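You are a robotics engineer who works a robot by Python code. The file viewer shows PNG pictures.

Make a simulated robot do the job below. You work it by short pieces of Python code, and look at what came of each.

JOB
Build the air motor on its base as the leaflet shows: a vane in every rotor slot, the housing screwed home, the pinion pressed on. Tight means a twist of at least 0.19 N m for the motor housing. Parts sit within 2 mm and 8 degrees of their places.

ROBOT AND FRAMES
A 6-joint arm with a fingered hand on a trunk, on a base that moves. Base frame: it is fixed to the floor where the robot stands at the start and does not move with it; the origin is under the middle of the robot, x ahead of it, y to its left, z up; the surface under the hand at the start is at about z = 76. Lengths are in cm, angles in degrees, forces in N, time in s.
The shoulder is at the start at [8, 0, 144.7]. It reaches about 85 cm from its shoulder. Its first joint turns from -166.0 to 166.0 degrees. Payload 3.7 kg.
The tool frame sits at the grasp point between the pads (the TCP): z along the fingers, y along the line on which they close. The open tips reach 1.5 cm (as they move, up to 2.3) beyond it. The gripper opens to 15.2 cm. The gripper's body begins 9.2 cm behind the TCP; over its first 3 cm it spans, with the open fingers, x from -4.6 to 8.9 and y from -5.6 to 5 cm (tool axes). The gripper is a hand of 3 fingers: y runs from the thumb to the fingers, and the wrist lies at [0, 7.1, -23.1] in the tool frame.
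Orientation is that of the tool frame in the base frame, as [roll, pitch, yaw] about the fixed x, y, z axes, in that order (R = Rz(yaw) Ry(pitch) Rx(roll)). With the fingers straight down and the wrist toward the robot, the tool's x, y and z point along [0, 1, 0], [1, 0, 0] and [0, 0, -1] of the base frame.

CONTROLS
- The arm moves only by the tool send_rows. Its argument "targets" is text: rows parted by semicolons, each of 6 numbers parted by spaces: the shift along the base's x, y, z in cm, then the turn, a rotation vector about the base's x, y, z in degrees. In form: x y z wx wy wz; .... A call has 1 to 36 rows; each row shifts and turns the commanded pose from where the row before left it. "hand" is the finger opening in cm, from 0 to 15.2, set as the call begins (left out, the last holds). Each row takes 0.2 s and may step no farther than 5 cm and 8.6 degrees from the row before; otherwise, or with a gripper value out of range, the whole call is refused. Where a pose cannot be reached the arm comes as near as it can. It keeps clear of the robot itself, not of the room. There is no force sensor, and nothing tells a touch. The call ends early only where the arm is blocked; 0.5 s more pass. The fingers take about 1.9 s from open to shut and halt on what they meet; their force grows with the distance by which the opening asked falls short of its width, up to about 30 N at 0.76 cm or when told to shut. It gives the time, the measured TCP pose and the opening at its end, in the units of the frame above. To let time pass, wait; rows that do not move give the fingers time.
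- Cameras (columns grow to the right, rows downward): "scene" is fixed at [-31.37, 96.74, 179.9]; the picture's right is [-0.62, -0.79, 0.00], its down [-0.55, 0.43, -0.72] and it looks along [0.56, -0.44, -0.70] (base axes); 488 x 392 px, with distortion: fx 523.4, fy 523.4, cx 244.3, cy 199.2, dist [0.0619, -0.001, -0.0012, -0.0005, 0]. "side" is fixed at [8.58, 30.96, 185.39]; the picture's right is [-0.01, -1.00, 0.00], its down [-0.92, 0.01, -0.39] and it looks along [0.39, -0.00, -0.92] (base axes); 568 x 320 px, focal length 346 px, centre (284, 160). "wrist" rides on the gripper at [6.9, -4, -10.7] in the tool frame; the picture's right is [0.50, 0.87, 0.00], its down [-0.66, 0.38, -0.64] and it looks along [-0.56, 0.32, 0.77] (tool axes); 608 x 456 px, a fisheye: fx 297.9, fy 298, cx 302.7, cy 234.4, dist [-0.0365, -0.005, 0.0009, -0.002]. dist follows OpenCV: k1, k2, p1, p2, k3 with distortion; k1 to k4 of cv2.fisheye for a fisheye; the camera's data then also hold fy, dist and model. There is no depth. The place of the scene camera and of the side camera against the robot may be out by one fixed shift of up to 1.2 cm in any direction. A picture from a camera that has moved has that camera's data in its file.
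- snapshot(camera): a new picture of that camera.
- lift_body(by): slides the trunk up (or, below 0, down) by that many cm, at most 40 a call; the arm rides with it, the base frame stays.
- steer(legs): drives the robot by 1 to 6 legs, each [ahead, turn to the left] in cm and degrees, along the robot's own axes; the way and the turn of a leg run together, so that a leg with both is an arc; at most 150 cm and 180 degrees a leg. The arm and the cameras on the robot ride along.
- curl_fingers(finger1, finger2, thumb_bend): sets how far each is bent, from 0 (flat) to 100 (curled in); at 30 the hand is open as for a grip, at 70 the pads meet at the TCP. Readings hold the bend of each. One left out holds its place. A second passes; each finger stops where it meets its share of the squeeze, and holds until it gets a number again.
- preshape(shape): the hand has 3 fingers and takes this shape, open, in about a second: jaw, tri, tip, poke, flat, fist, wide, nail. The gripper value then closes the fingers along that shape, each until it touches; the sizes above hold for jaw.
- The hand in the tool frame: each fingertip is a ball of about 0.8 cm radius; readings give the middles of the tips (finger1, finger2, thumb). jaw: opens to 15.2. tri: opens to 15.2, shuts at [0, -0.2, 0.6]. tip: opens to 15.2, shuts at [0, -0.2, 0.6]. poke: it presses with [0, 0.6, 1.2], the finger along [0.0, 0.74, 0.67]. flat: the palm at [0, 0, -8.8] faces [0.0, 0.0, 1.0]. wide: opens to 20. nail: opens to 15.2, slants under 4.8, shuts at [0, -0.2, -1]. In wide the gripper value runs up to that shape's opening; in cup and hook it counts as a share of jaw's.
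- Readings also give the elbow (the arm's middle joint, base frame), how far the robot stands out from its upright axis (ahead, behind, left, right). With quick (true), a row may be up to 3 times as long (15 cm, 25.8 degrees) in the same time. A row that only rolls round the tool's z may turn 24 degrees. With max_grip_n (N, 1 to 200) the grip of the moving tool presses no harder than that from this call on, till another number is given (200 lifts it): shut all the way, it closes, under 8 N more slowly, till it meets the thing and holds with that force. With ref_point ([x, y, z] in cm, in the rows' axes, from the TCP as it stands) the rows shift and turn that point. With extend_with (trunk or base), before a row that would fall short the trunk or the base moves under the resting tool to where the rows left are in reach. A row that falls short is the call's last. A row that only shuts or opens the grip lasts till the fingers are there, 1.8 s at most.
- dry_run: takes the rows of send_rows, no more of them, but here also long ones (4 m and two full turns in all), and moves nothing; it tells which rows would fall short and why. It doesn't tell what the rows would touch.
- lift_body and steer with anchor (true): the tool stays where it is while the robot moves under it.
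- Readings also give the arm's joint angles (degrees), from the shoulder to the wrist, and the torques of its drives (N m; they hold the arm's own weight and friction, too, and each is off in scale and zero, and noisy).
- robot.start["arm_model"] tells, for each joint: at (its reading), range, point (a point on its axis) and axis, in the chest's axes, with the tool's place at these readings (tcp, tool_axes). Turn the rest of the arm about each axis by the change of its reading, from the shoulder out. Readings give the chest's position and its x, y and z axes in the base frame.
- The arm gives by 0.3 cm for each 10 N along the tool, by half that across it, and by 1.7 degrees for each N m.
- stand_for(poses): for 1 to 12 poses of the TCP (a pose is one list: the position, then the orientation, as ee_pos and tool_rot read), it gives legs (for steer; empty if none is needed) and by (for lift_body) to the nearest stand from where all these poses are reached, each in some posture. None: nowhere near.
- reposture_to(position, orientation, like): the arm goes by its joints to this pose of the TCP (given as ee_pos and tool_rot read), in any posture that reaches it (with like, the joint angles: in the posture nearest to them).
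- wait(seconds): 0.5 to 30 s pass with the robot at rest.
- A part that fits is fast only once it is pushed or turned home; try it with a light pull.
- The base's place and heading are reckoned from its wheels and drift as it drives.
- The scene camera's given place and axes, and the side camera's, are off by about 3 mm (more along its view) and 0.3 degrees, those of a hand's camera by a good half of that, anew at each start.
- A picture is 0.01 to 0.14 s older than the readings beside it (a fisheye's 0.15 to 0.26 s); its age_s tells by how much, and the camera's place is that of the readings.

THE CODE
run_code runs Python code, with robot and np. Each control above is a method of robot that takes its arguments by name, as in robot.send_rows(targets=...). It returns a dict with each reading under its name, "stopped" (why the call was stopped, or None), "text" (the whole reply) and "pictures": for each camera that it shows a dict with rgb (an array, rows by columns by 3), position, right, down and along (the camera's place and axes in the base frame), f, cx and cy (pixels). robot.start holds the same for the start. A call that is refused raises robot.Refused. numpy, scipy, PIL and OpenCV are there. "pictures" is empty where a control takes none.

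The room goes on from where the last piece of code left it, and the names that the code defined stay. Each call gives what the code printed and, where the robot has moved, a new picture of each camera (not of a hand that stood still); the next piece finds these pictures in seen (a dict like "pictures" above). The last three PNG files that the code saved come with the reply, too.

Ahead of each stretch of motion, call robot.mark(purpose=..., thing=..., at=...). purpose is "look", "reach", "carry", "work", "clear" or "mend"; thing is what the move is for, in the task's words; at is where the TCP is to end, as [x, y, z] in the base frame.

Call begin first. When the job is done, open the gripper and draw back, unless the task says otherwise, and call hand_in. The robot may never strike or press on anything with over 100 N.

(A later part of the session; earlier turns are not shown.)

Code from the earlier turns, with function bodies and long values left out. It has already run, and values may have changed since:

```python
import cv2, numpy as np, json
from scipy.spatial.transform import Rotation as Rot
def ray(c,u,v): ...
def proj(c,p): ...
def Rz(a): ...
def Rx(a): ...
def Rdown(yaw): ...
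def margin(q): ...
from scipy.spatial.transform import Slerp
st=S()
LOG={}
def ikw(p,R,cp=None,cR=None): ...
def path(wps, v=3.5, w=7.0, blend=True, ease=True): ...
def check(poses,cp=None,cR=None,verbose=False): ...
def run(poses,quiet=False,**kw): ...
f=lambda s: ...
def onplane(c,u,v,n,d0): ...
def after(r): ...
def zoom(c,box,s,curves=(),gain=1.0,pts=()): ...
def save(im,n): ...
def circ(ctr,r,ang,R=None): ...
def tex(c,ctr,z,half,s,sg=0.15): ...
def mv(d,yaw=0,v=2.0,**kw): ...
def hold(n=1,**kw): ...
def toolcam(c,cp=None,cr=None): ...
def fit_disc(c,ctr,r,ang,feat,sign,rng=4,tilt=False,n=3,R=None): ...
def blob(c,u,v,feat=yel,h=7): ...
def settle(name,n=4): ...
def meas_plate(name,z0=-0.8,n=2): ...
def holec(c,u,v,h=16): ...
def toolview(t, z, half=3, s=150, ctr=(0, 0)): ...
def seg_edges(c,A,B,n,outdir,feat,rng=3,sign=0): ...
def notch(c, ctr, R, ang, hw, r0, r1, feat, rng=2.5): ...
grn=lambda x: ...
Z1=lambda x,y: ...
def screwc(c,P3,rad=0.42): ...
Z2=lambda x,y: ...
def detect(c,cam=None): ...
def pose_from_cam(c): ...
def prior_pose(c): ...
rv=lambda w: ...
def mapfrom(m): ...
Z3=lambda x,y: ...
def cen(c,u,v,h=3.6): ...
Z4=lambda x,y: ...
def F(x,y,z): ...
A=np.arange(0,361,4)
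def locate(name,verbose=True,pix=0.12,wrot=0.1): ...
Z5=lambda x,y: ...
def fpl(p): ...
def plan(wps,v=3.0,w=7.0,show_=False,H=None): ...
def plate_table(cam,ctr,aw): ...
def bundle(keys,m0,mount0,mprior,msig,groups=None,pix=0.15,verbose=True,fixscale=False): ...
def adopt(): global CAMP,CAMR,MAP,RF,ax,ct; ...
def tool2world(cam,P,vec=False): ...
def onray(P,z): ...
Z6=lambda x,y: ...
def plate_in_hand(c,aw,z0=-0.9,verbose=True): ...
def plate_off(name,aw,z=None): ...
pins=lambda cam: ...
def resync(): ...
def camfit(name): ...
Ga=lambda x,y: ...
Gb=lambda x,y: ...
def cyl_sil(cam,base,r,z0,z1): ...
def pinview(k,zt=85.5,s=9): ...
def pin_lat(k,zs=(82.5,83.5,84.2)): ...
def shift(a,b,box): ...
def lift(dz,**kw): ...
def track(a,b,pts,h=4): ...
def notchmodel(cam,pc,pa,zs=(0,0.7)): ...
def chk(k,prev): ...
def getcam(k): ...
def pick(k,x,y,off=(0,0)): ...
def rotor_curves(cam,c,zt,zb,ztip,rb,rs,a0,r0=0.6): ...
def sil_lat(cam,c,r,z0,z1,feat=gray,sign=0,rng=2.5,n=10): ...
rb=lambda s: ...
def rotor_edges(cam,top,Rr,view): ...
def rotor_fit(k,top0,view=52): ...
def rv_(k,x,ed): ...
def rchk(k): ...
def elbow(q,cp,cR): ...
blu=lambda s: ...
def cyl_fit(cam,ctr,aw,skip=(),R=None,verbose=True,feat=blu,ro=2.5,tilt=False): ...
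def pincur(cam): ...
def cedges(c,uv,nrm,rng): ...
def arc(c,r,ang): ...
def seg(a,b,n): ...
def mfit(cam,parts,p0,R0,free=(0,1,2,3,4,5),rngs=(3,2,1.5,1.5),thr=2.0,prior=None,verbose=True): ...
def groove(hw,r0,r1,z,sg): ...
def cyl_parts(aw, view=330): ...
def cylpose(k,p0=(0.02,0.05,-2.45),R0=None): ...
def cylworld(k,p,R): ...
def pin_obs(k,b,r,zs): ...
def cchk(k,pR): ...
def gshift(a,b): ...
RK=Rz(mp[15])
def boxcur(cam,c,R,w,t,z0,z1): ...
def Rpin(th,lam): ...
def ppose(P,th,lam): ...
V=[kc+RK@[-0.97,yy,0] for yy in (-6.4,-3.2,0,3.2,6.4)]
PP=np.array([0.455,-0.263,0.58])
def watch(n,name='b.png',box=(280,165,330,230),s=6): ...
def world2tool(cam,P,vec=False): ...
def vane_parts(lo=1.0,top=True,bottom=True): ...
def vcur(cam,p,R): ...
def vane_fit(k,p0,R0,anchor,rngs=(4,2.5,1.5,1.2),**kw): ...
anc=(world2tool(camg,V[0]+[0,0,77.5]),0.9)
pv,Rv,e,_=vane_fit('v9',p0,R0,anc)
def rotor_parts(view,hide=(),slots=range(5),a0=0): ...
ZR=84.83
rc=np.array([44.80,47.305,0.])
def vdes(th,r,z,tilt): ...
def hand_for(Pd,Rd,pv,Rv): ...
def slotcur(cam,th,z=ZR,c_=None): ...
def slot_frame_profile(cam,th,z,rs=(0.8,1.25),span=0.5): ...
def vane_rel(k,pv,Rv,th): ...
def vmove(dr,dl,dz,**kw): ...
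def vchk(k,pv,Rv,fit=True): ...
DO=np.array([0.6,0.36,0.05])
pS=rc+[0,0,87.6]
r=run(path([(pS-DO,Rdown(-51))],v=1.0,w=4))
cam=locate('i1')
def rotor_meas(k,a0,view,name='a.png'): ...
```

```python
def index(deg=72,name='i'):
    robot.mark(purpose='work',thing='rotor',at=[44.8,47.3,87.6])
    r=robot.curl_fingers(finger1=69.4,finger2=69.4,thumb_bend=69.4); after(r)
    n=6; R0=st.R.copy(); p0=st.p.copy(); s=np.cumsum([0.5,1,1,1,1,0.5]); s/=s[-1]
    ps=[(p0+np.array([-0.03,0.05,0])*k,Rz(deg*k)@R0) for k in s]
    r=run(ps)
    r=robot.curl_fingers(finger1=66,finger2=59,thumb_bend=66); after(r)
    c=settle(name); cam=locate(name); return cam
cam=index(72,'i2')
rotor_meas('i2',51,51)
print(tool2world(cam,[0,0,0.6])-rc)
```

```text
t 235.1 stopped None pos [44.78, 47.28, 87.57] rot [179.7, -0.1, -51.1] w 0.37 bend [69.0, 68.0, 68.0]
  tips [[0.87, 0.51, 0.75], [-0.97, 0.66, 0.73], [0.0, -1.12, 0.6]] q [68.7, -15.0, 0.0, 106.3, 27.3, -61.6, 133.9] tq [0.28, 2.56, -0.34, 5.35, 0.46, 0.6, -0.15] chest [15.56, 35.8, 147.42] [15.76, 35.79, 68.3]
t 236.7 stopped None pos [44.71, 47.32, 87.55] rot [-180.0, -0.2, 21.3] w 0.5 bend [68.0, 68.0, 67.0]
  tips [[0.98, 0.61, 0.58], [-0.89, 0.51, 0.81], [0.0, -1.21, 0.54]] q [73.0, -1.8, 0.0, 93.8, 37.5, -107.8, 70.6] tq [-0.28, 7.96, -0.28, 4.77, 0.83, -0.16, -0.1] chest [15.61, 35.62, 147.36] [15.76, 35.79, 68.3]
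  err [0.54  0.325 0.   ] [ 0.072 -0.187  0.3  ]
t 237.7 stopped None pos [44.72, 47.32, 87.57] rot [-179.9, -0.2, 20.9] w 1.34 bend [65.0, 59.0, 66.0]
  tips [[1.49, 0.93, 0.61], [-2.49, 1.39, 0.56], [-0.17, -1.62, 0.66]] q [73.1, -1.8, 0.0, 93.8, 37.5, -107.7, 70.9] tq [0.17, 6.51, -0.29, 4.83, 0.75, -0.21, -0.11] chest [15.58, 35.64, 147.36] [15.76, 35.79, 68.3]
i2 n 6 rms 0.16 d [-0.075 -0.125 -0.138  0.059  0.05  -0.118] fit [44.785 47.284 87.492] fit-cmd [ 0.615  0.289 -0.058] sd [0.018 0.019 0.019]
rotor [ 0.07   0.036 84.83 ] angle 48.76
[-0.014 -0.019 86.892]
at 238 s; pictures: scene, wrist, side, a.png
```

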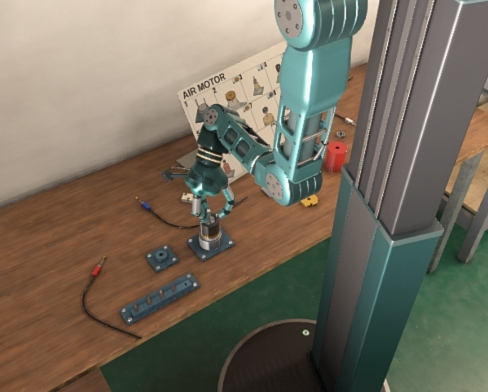

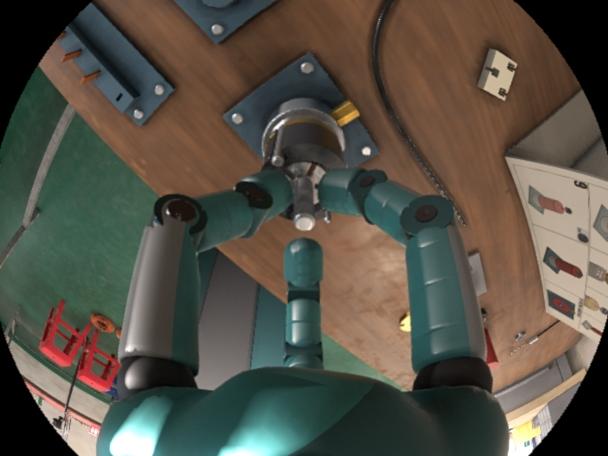

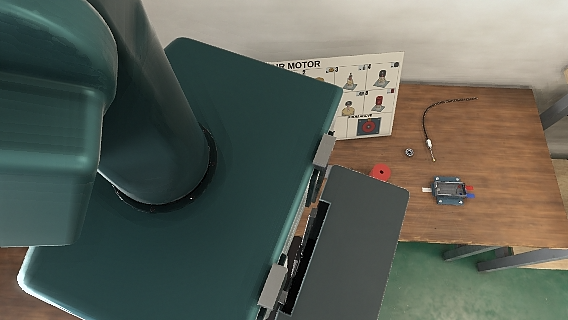

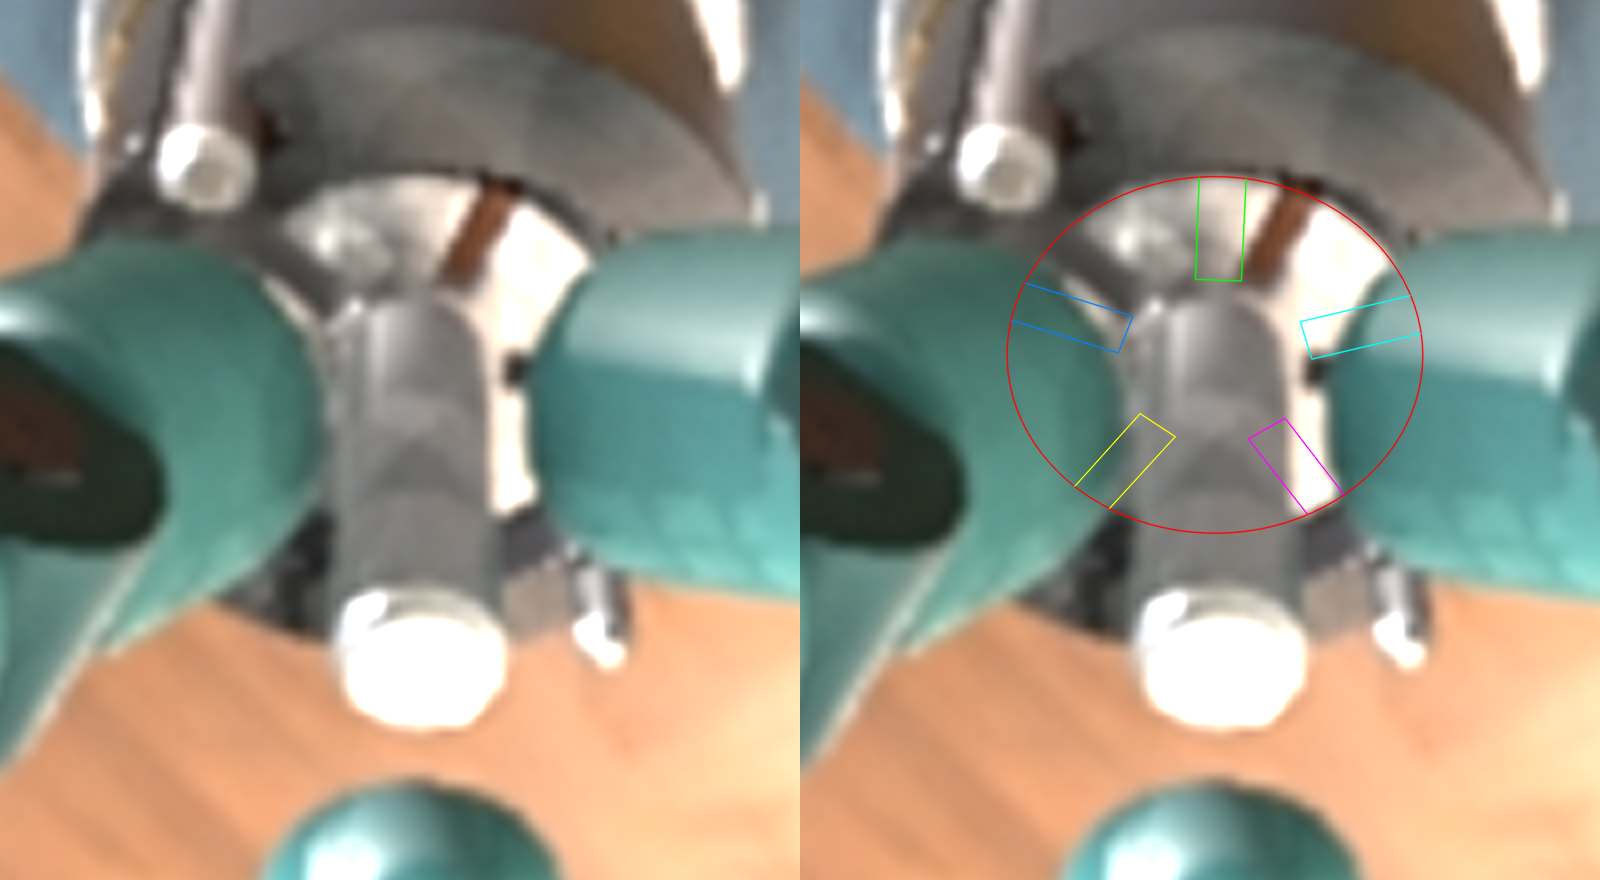

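```python
def slot_parts(i,r0=0.75,r1=1.28,sides=(1,-1),root=True,hw=0.15):
    Ra=Rz(72*i); return [seg(Ra@[r0,s*hw,0],Ra@[r1,s*hw,0],6) for s in sides]+([seg(Ra@[0.63,-0.07,0],Ra@[0.63,0.07,0],3)] if root else [])
cam=LOG['i2']['cam']
parts=[arc([0,0,0],1.39,np.r_[np.arange(10,60,4),np.arange(-32,-9,4)])]+slot_parts(0,hw=0.135)+slot_parts(1,r1=1.15)+[seg(Rz(-72)@[0.63,-0.07,0],Rz(-72)@[0.63,0.07,0],3)]
pr,Rr,e,Wm=mfit(cam,parts,rc+[0,0,ZR],Rz(26),free=(0,1,5),rngs=(2.5,1.5,1.2)); an=np.degrees(np.arctan2(Rr[1,0],Rr[0,0])); print(pr-rc,an)
u=proj(cam,rc+[0,0,ZR]); box=(int(u[0])-40,int(u[1])-35,int(u[0])+40,int(u[1])+35)
save(zoom(cam,box,12,[proj(cam,circ(pr,1.39,A))]+[slotcur(cam,an+72*i,c_=pr)[0] for i in range(5)],1.6,pts=[e]),'a.png')
t=toolcam(LOG['v9'])
for nm,uv,dirn,side in (('f1',(347,189),30,-1),('thumb',(272,203),270,1)):
    n=Rz(dirn+90)@[1,0,0]
    for off in (0.9,1.0):
        X=onplane(t,np.array([uv[0]]),np.array([uv[1]]),n,side*off)[0]; print(nm,off,'along',round(X@(Rz(dirn)@[1,0,0]),2),'z',round(X[2],2))
save(zoom(LOG['v9'],(240,165,380,235),9,(),1.8,pts=[np.array([[347,189],[272,203]])]),'b.png')
for th in (-46,-40):
    for lam in (5,8,10):
        print(th,lam,[round(margin(ikw(*ppose(rc+[0,0,z]+Rz(th)@[1.2,0,0],th,lam)))) for z in (86,88,90)])
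```

```text
mfit n 52 / 52 med 0.19 p [44.86  47.352 84.83 ] rot [0.    0.    0.234] sd [0.007 0.007 0.597]
[ 0.06   0.047 84.83 ] 26.234046109711787
Traceback (most recent call last):
  File "code159", line 13, in <module>
    X=onplane(t,np.array([uv[0]]),np.array([uv[1]]),n,side*off)[0]; print(nm,off,'along',round(X@(Rz(dirn)@[1,0,0]),2),'z',round(X[2],2))
                                                                                               ~^^~~~~~~~~~~~~~~~~~
ValueError: matmul: Input operand 0 does not have enough dimensions (has 0, gufunc core with signature (n?,k),(k,m?)->(n?,m?) requires 1)
at 238 s; pictures: a.png
```

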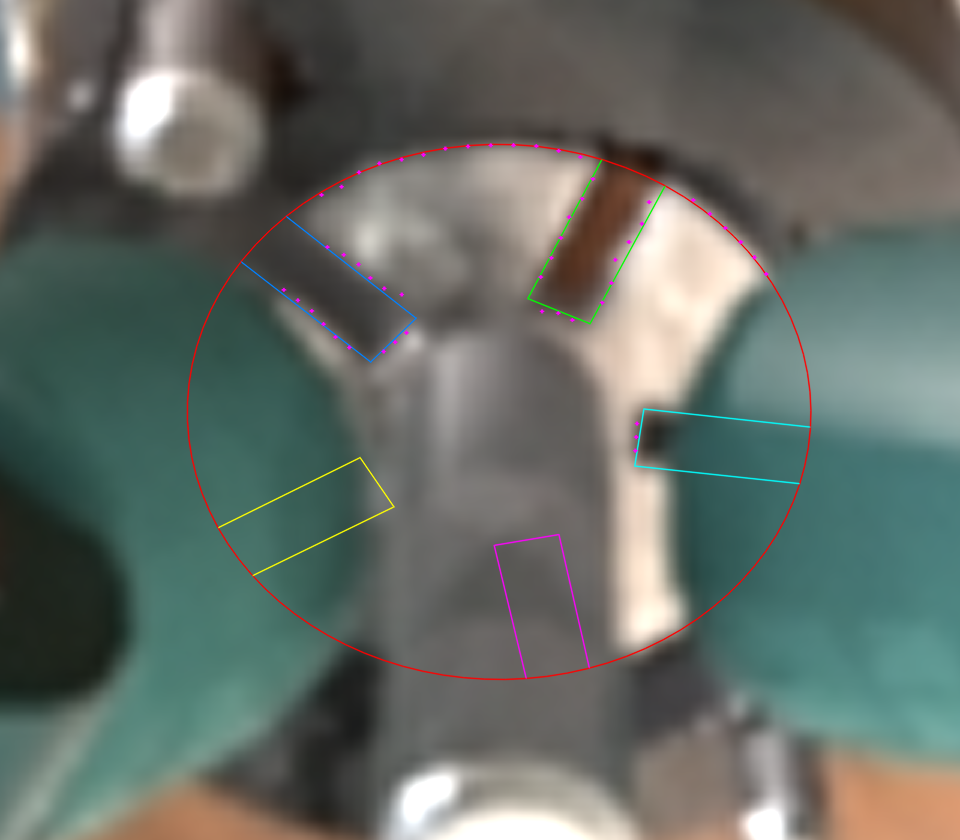

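```python
t=toolcam(LOG['v9'])
for nm,uv,dirn,side in (('f1',(347,189),30,-1),('thumb',(272,203),270,1)):
    n=Rz(dirn+90)@[1,0,0]; d=np.ravel(ray(t,uv[0],uv[1]))
    for off in (0.85,1.0):
        X=t['position']+d*((side*off-t['position']@n)/(d@n)); print(nm,off,'along',round(X@(Rz(dirn)@[1,0,0]),2),'z',round(X[2],2))
save(zoom(LOG['v9'],(240,165,380,235),9,(),1.8,pts=[np.array([[347,189],[272,203]])]),'b.png')
for th in (-46,-40):
    for lam in (5,8,10):
        print(th,lam,[round(margin(ikw(*ppose(rc+[0,0,z]+Rz(th)@[1.2,0,0],th,lam)))) for z in (86,88,90)])
```

```text
f1 0.85 along 2.56 z -0.89
f1 1.0 along 2.6 z -1.14
thumb 0.85 along 1.87 z -1.4
thumb 1.0 along 1.92 z -1.63
-46 5 [7, 6, 5]
-46 8 [9, 8, 7]
-46 10 [10, 9, 7]
-40 5 [16, 14, 13]
-40 8 [17, 15, 14]
-40 10 [18, 16, 14]
at 238 s; pictures: b.png
```

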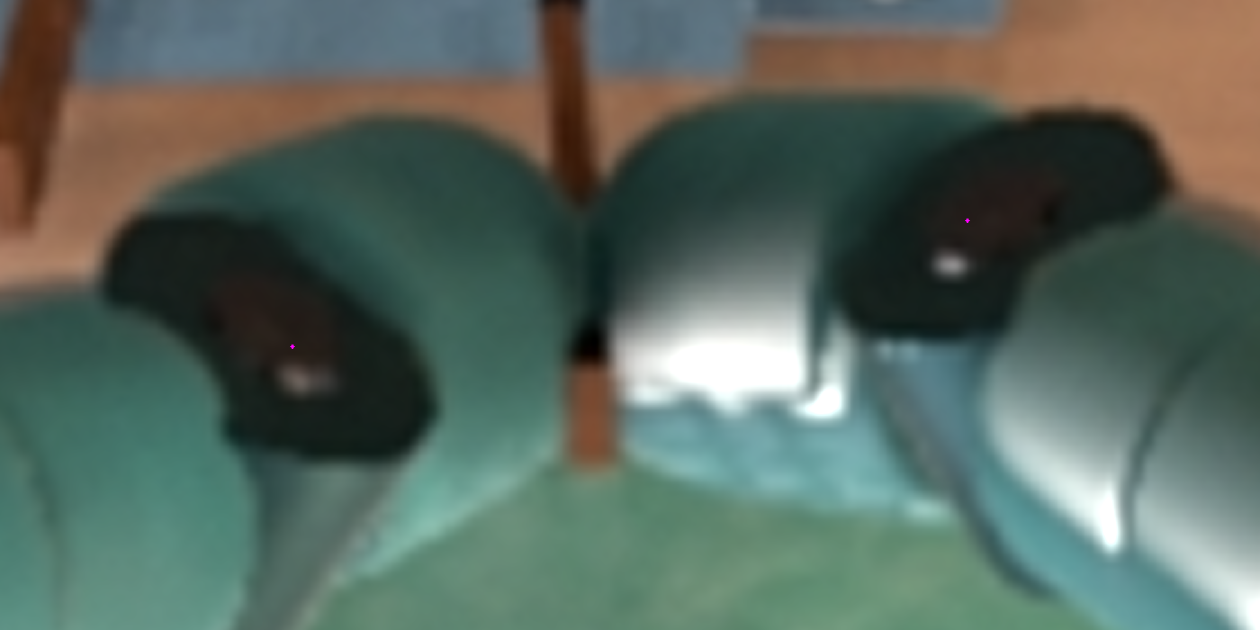

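```python
DOR=np.array([0.60,0.41,-0.05])
def to_vane(i,lam,name,dth=0):
    tgt=V[i]+RK@[0.12,0.075,0]+[0,0,79.5]
    p,R=ppose(tgt,-3.2+dth,lam); p=p-DOR
    robot.mark(purpose='reach',thing='vane %d'%(i+1),at=list(np.round(p+DOR,1)))
    p0=st.p.copy()
    ps=path([([p0[0],p0[1],89.9],st.R)],v=1.6,ease=False)
    sp,sR=st.p.copy(),st.R; st.p,st.R=ps[-1]
    mid=(np.array([p0[0],p0[1],89.9])*0.6+0.4*p); mid[2]=89.0
    Rm=Slerp([0,1],Rot.from_matrix([st.R,R]))(0.5).as_matrix()
    ps+=plan([(mid,Rm),(p+[0.2,-0.3,3.6],R),(p+[0,0,2.2],R)],v=3.5,w=8)
    st.p,st.R=ps[-1]; ps+=path([(p,R)],v=0.9,ease=False); st.p,st.R=sp,sR
    print('margin',check(ps))
    r=run(ps)
    return vane_look(i,name,tgt),tgt
def vane_look(i,name,tgt):
    c=settle(name); cam=locate(name); e=RK.T@(tool2world(cam,PP)-tgt); print('pinch-target',e)
    save(zoom(cam,(262,150,345,235),10,boxcur(cam,V[i],RK,0.72,0.24,77.8,80.0),1.8),'b.png'); return e
e,tgt=to_vane(1,8,'w1')
```

```text
rows 9 min margin 5.3 at 0 max joint step 15.2 last q [ 28.047 -11.682   0.     92.749  20.053 -49.121 157.018]
margin 2.6377767930597003
t 241.4 stopped None pos [36.58, 63.69, 80.36] rot [175.8, 6.8, -33.6] w 1.29 bend [66.0, 59.0, 66.0]
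  tips [[1.35, 0.82, 0.61], [-2.43, 1.6, 0.63], [-0.17, -1.62, 0.66]] q [28.3, -9.1, 0.0, 85.6, 21.4, -44.9, 154.8] tq [-0.32, 4.65, -0.4, 4.99, 0.38, 0.48, -0.1] chest [15.57, 35.64, 147.36] [15.76, 35.79, 68.3]
  err [0.713 0.446 0.163] [-0.217 -0.003 -0.135]
w1 n 5 rms 0.53 d [ 0.051 -0.058 -0.082 -0.06  -0.171 -0.066] fit [36.756 63.672 80.265] fit-cmd [0.889 0.428 0.068] sd [0.01  0.015 0.012]
pinch-target [0.29  0.03  0.119]
at 242 s; pictures: scene, wrist, side, b.png
```

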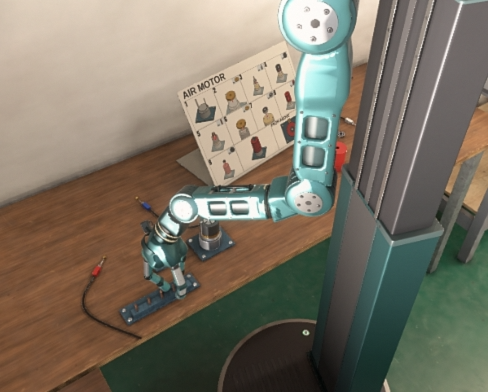

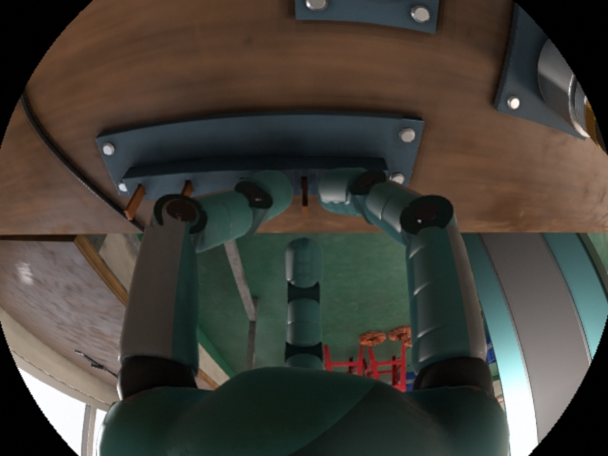

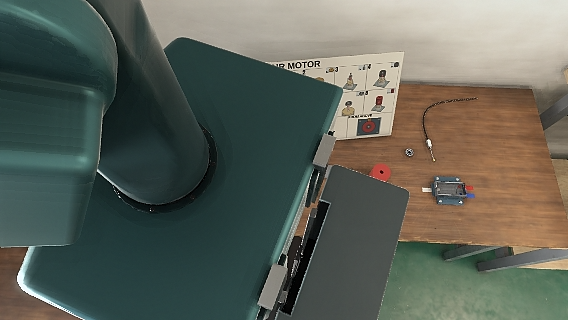

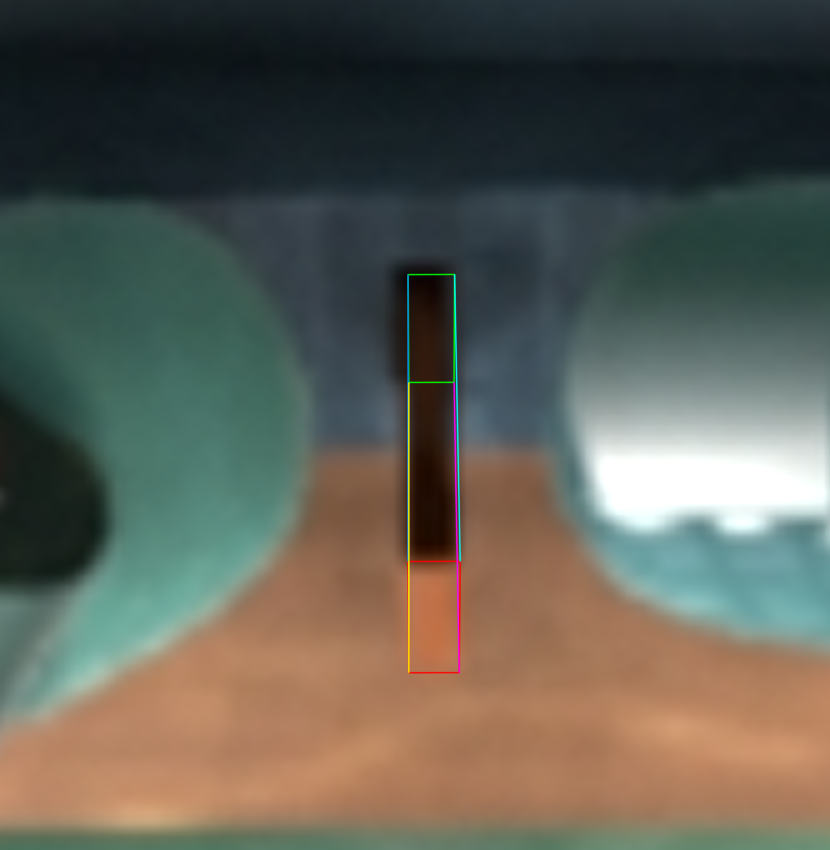

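```python
r=mv(RK@[-0.26,-0.01,-0.12])
e=vane_look(1,'w2',tgt)
```

```text
t 242.4 stopped None pos [36.29, 63.71, 80.27] rot [175.8, 6.8, -33.6] w 1.29 bend [66.0, 59.0, 66.0]
  tips [[1.35, 0.82, 0.61], [-2.43, 1.6, 0.63], [-0.17, -1.62, 0.66]] q [27.9, -9.5, 0.0, 85.7, 21.2, -44.5, 155.2] tq [-0.36, 4.24, -0.31, 4.98, 0.29, 0.57, -0.06] chest [15.58, 35.64, 147.36] [15.76, 35.79, 68.3]
  err [0.683 0.461 0.193] [-0.217 -0.003 -0.135]
w2 n 5 rms 0.36 d [-0.011 -0.076 -0.123 -0.13   0.031  0.061] fit [36.428 63.633 80.139] fit-cmd [0.821 0.384 0.062] sd [0.013 0.013 0.017]
pinch-target [-0.038 -0.028 -0.008]
at 243 s; pictures: scene, wrist, side, b.png
```

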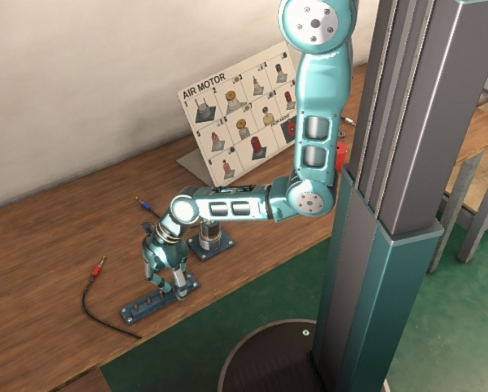

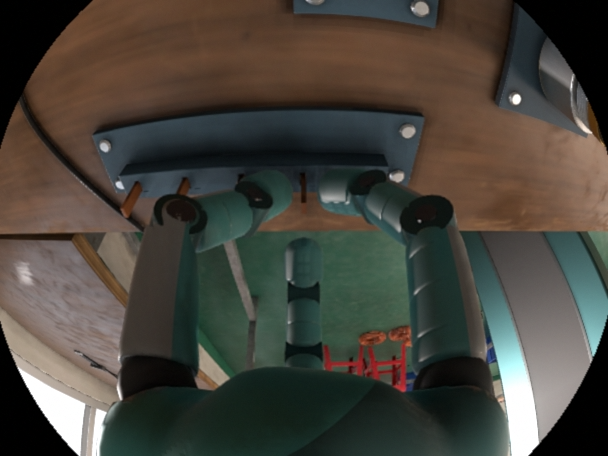

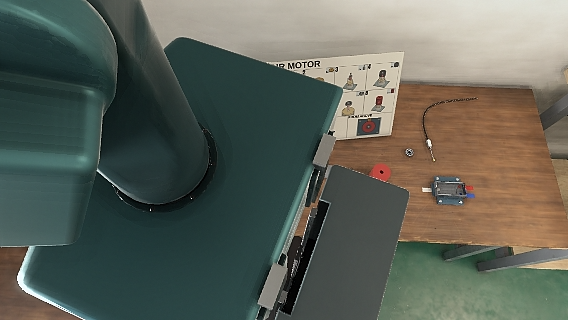

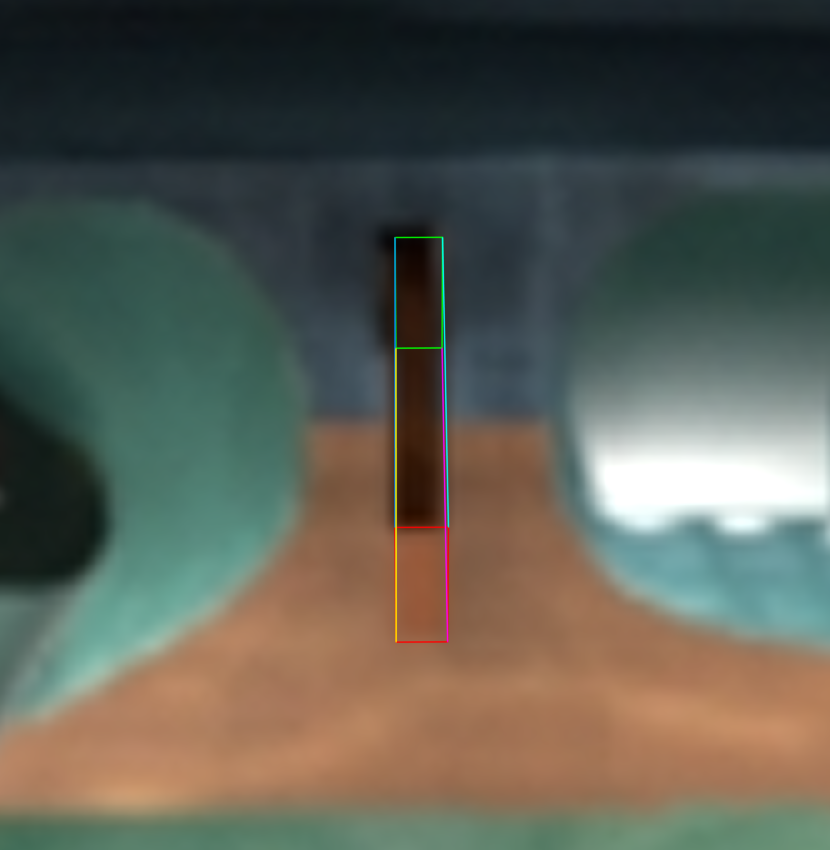

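```python
def pinch_lift(i,kg,name):
    global anc
    r=robot.curl_fingers(finger1=70.2,thumb_bend=70.2); after(r); T0=np.array(r['fingertips'])
    c=settle(name+'g'); T1=np.array(st.r['fingertips']); print('tips',T1.tolist())
    a=zoom(c,(285,155,325,225),10,(),2.2)
    if np.abs(T1-T0).max()>0.2 or abs(T1[0,2]-T1[2,2])>0.2: print('UNSTEADY'); save(a,'a.png'); return None
    robot.mark(purpose='carry',thing='vane %d'%(i+1),at=[45.3,46.8,86.8])
    r=mv([0,0,2.0],v=0.6)
    return vane_inhand(i,kg,name,a)
def vane_inhand(i,kg,name,a=None):
    global anc
    c=settle(name); cam=locate(name); camg=LOG[kg]['cam']
    p0=world2tool(camg,V[i]+[0,0,76.7]); R0=np.array([world2tool(camg,RK[:,j],True) for j in range(3)]).T
    anc=(world2tool(camg,V[i]+[0,0,77.5]),0.9)
    pv,Rv,e,_=vane_fit(name,p0,R0@Rx(1.0),anc)
    print('pinch in vane frame',Rv.T@(np.array([0.39,-0.22,0.62])-pv))
    Rw=np.array([tool2world(cam,Rv[:,j],True) for j in range(3)]).T; print('world tilt',Rot.from_matrix(RK.T@Rw).as_rotvec(degrees=True),'bottom',tool2world(cam,pv)-V[i])
    t=toolcam(c); ims=([] if a is None else [a])+[zoom(t,(285,155,325,225),10,(),2.2),zoom(t,(285,155,325,225),10,vcur(t,pv,Rv),2.2,pts=[e])]
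    save(np.hstack(ims),'a.png'); return pv,Rv
res=pinch_lift(1,'w2','w3')
```

```text
t 244.1 stopped None pos [36.32, 63.72, 80.3] rot [175.8, 6.8, -33.6] w 0.01 bend [69.0, 59.0, 70.0]
  tips [[0.8, 0.34, 0.67], [-2.43, 1.6, 0.63], [-0.03, -0.85, 0.72]] q [27.9, -9.5, 0.0, 85.7, 21.2, -44.5, 155.1] tq [-0.07, 3.91, -0.28, 4.75, 0.4, 0.48, -0.1] chest [15.58, 35.63, 147.36] [15.76, 35.79, 68.3]
tips [[0.82, 0.44, 0.59], [-2.43, 1.6, 0.63], [-0.03, -0.83, 0.64]]
t 245.9 stopped None pos [36.34, 63.54, 82.29] rot [175.8, 6.8, -33.6] w 0.01 bend [70.0, 59.0, 70.0]
  tips [[0.82, 0.44, 0.59], [-2.43, 1.6, 0.63], [-0.03, -0.83, 0.64]] q [27.9, -10.9, 0.0, 91.5, 19.8, -48.7, 157.2] tq [0.58, 3.74, -0.24, 5.21, 0.3, 0.35, -0.03] chest [15.58, 35.64, 147.36] [15.76, 35.79, 68.3]
  err [0.733 0.291 0.213] [-0.217 -0.003 -0.135]
w3 n 5 rms 0.27 d [-0.062 -0.066 -0.101 -0.11  -0.038  0.023] fit [36.374 63.496 82.136] fit-cmd [0.767 0.247 0.059] sd [0.013 0.014 0.015]
mfit n 40 / 40 med 0.173 p [ 0.715 -0.35   3.199] rot [-0.504 -0.036  0.126] sd [0.033 0.026 0.073 0.69  0.545 2.999]
pinch in vane frame [0.004 0.093 2.601]
world tilt [ 0.685  0.243 -0.117] bottom [-0.07  -0.156 78.858]
at 246 s; pictures: scene, wrist, side, a.png
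```

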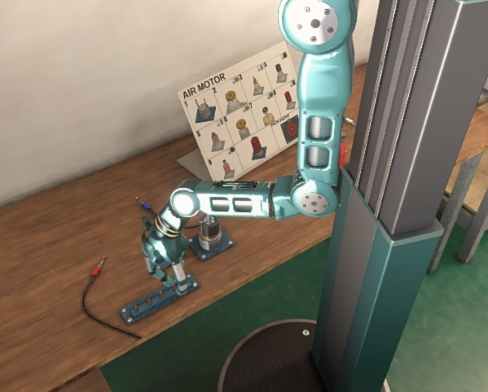

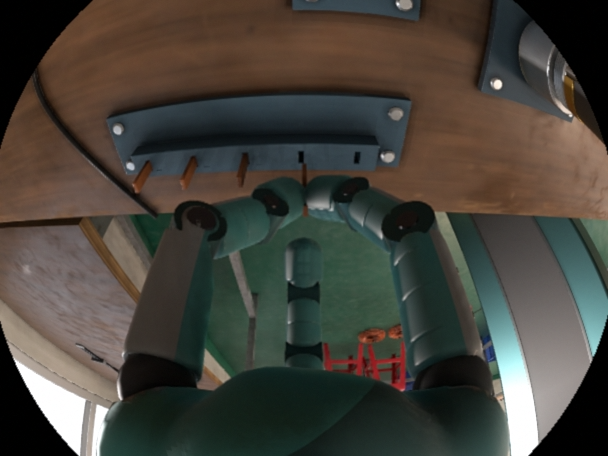

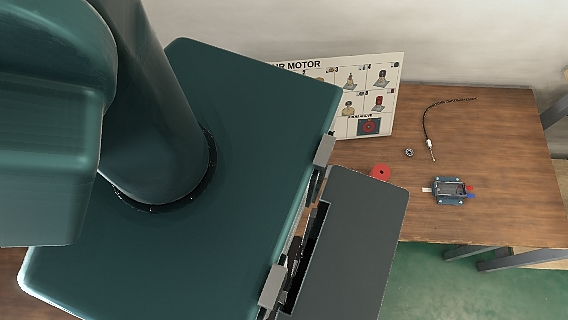

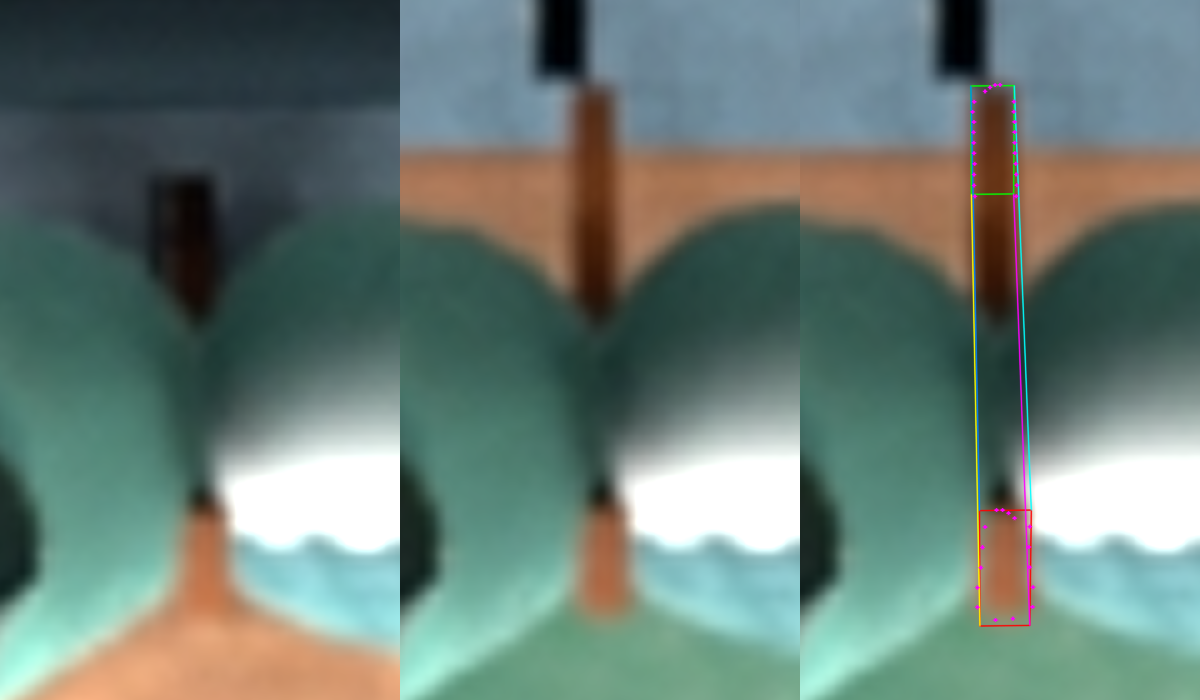

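```python
pv,Rv=res; TH=-45.8
def to_slot(name,r0=1.45,h=0.7,tilt=2.5,DOm=np.array([0.70,0.35,0.03])):
    Pd,Rd=vdes(TH,r0,ZR+h,tilt); ph,Rh=hand_for(Pd,Rd,pv,Rv); pc=ph-DOm
    p0=st.p.copy(); mid=p0*0.35+0.65*pc; mid[2]=90.6
    Rm=Slerp([0,1],Rot.from_matrix([st.R,Rh]))([0.15,0.7]).as_matrix()
    ps=plan([(p0*0.9+0.1*pc+[0,0,2.0],Rm[0]),(mid,Rm[1]),(pc+[0,0.3,2.0],Rh),(pc+[0,0,1.3],Rh)],v=2.8)
    sp,sR=st.p.copy(),st.R; st.p,st.R=ps[-1]; ps+=path([(pc,Rh)],v=0.7); st.p,st.R=sp,sR
    m=check(ps); print('margin',m)
    if m<0: return None
    r=run(ps)
    return vchk(name,pv,Rv)
print(to_slot('w4'))
```

```text
rows 10 min margin 7.6 at 8 max joint step 5.7 last q [ 71.613 -11.803   0.    109.967  17.593 -67.818 163.194]
margin 7.590784482492552
t 249.5 stopped None pos [45.7, 46.64, 88.99] rot [173.8, 8.3, -76.4] w 0.01 bend [70.0, 59.0, 70.0]
  tips [[0.82, 0.44, 0.59], [-2.43, 1.6, 0.63], [-0.03, -0.83, 0.64]] q [70.6, -10.7, 0.0, 106.2, 17.3, -65.1, 163.4] tq [-0.07, 5.34, -0.25, 5.35, 0.42, 0.54, -0.09] chest [15.57, 35.64, 147.36] [15.76, 35.79, 68.3]
  err [0.66  0.495 0.202] [-0.104  0.186 -0.109]
w4 n 6 rms 0.2 d [-0.145 -0.031 -0.159 -0.09   0.004  0.087] fit [45.717 46.612 88.771] fit-cmd [ 0.677  0.468 -0.016] sd [0.019 0.019 0.028]
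rotor centre [0.012 0.024]
vane bottom r,lat,z [1.35  0.053 0.654] rot [-0.227  2.5    0.055] pinch [ 1.458  0.162 88.083]
mfit n 40 / 40 med 0.207 p [ 0.726 -0.375  3.169] rot [0.461 0.356 0.174] sd [0.023 0.02  0.051 0.566 0.445 2.213]
vane bottom r,lat,z [1.377 0.069 0.68 ] rot [-0.035  1.957 -0.14 ] pinch [ 1.458  0.162 88.083]
[1.337 0.029 0.654]
at 250 s; pictures: scene, wrist, side, a.png
```

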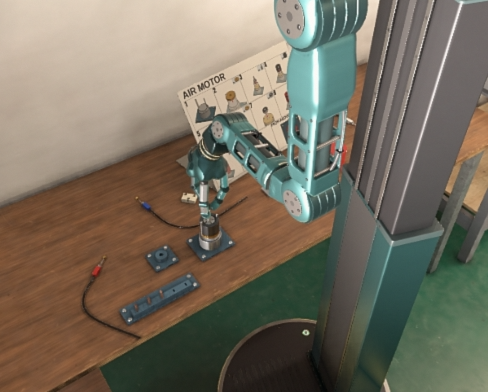

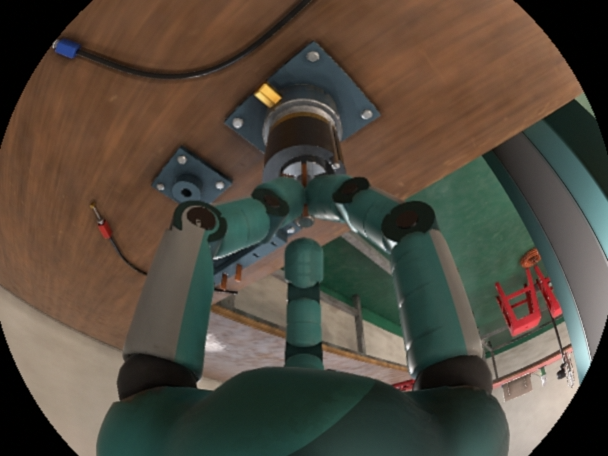

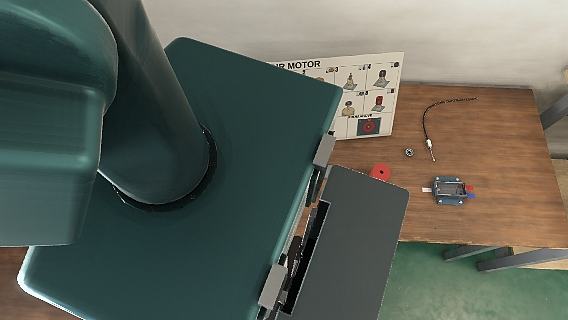

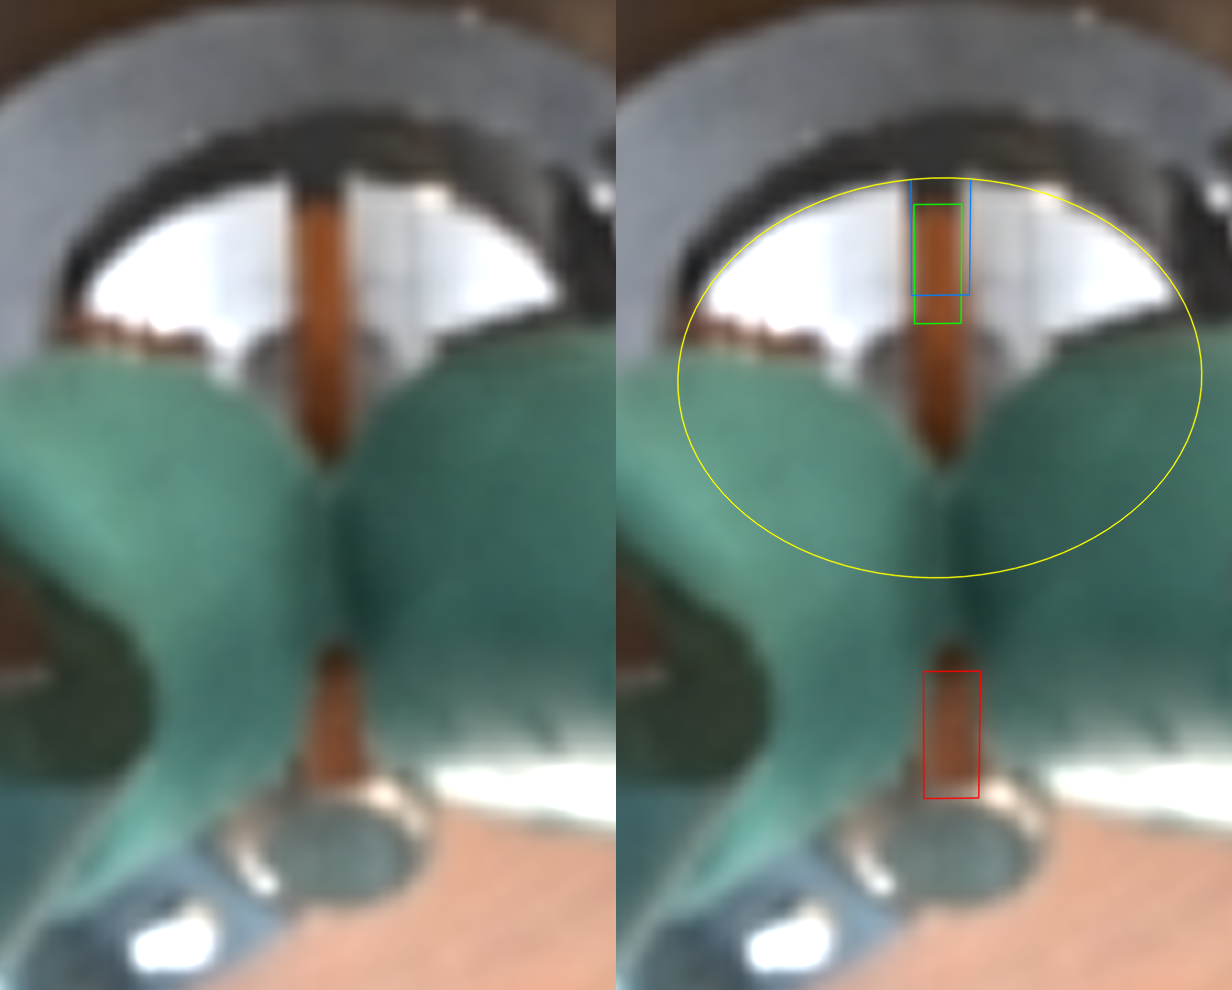

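```python
r=vmove(-0.12,0.0,-0.5)
print(vchk('w5',pv,Rv,fit=False))
```

```text
t 250.9 stopped None pos [45.44, 46.8, 88.5] rot [173.9, 8.3, -76.4] w 0.01 bend [70.0, 59.0, 70.0]
  tips [[0.82, 0.44, 0.59], [-2.43, 1.6, 0.63], [-0.03, -0.83, 0.64]] q [70.3, -11.0, 0.0, 105.6, 17.3, -64.2, 163.4] tq [0.7, 3.88, -0.39, 5.05, 0.51, 0.58, -0.12] chest [15.58, 35.64, 147.36] [15.76, 35.79, 68.3]
  err [0.484 0.569 0.212] [-0.08   0.09  -0.124]
w5 n 7 rms 0.14 d [ 0.013 -0.087 -0.109 -0.157  0.101  0.092] fit [45.54  46.728 88.381] fit-cmd [0.583 0.497 0.093] sd [0.018 0.017 0.026]
rotor centre [-0.001  0.065]
vane bottom r,lat,z [1.139 0.    0.263] rot [-0.336  2.574  0.061] pinch [ 1.251  0.114 87.692]
[ 1.14  -0.065  0.263]
at 251 s; pictures: scene, wrist, side, a.png
```

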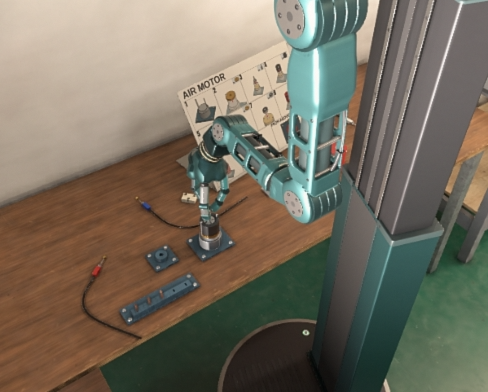

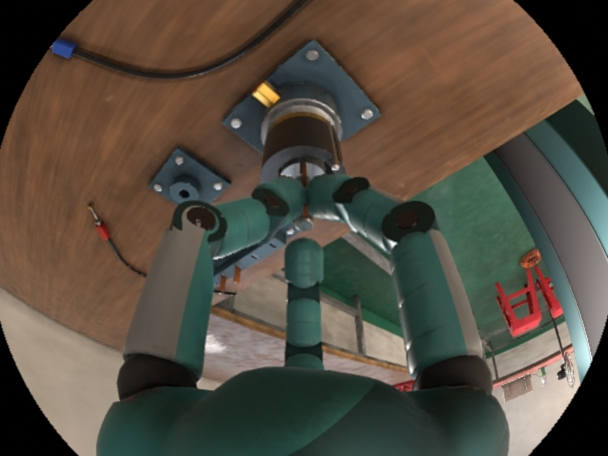

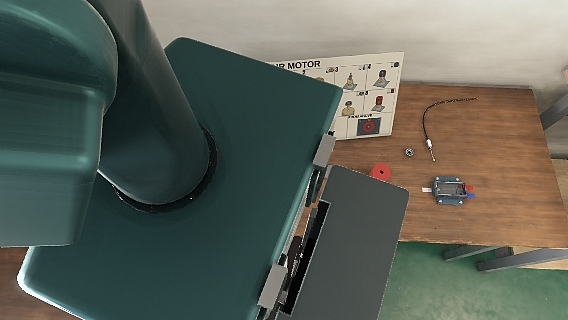

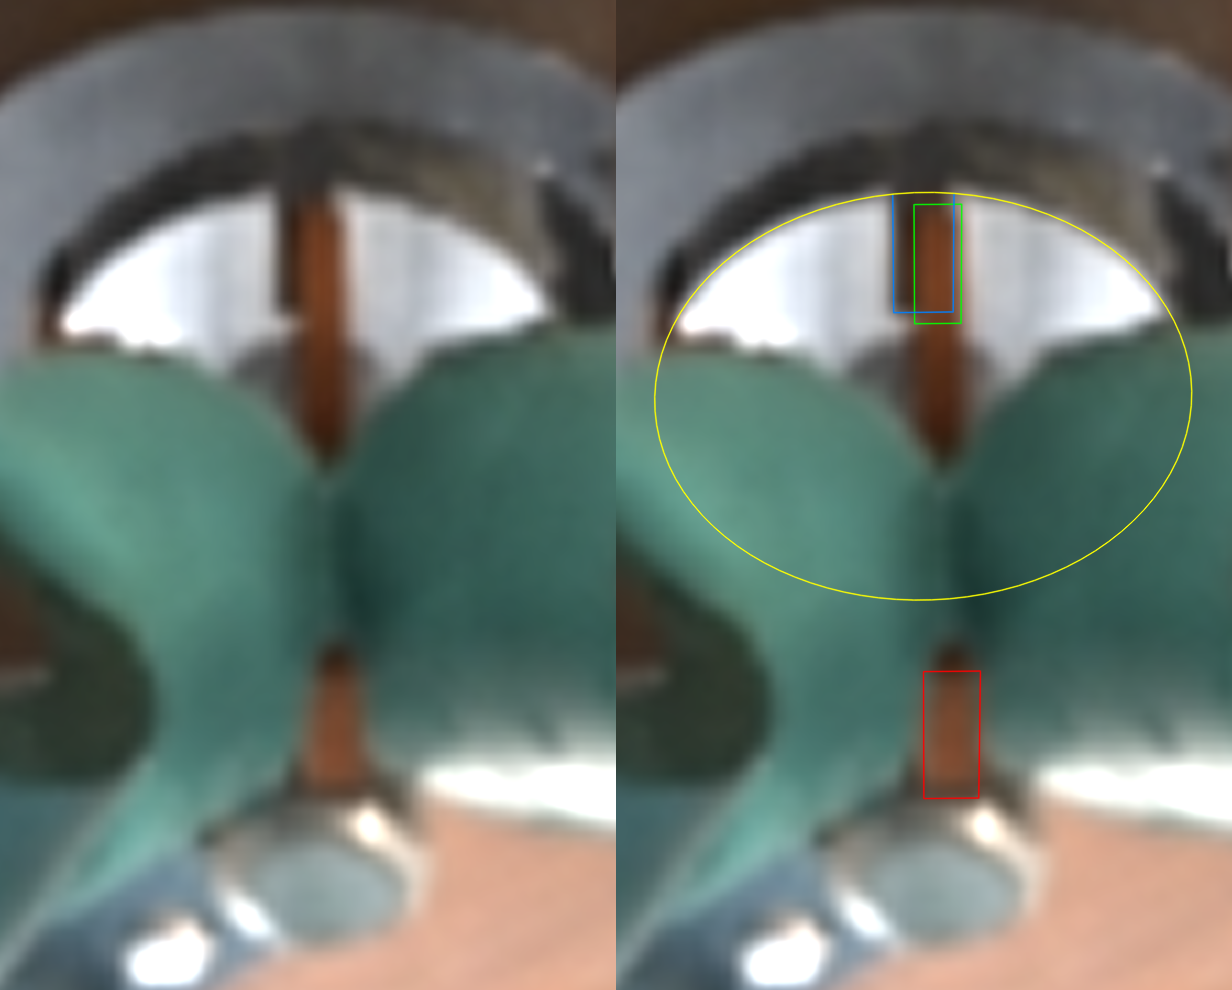

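```python
r=vmove(0.04,0.08,-0.12)
print(vchk('w6',pv,Rv,fit=False))
```

```text
t 252.0 stopped None pos [45.64, 46.78, 88.32] rot [173.8, 8.3, -76.4] w 0.01 bend [70.0, 59.0, 70.0]
  tips [[0.82, 0.44, 0.59], [-2.43, 1.6, 0.63], [-0.03, -0.83, 0.64]] q [70.3, -10.7, 0.0, 104.9, 17.4, -63.9, 163.3] tq [0.1, 4.3, -0.3, 5.44, 0.39, 0.46, -0.11] chest [15.59, 35.63, 147.36] [15.76, 35.79, 68.3]
  err [0.598 0.522 0.152] [-0.104  0.186 -0.109]
w6 n 6 rms 0.22 d [-0.042 -0.052 -0.036 -0.189  0.019  0.044] fit [45.711 46.728 88.275] fit-cmd [0.669 0.471 0.108] sd [0.022 0.019 0.035]
rotor centre [-0.016  0.056]
vane bottom r,lat,z [1.264 0.123 0.158] rot [-0.334  2.472  0.035] pinch [ 1.371  0.237 87.588]
[1.279 0.067 0.158]
at 252 s; pictures: scene, wrist, side, a.png
```

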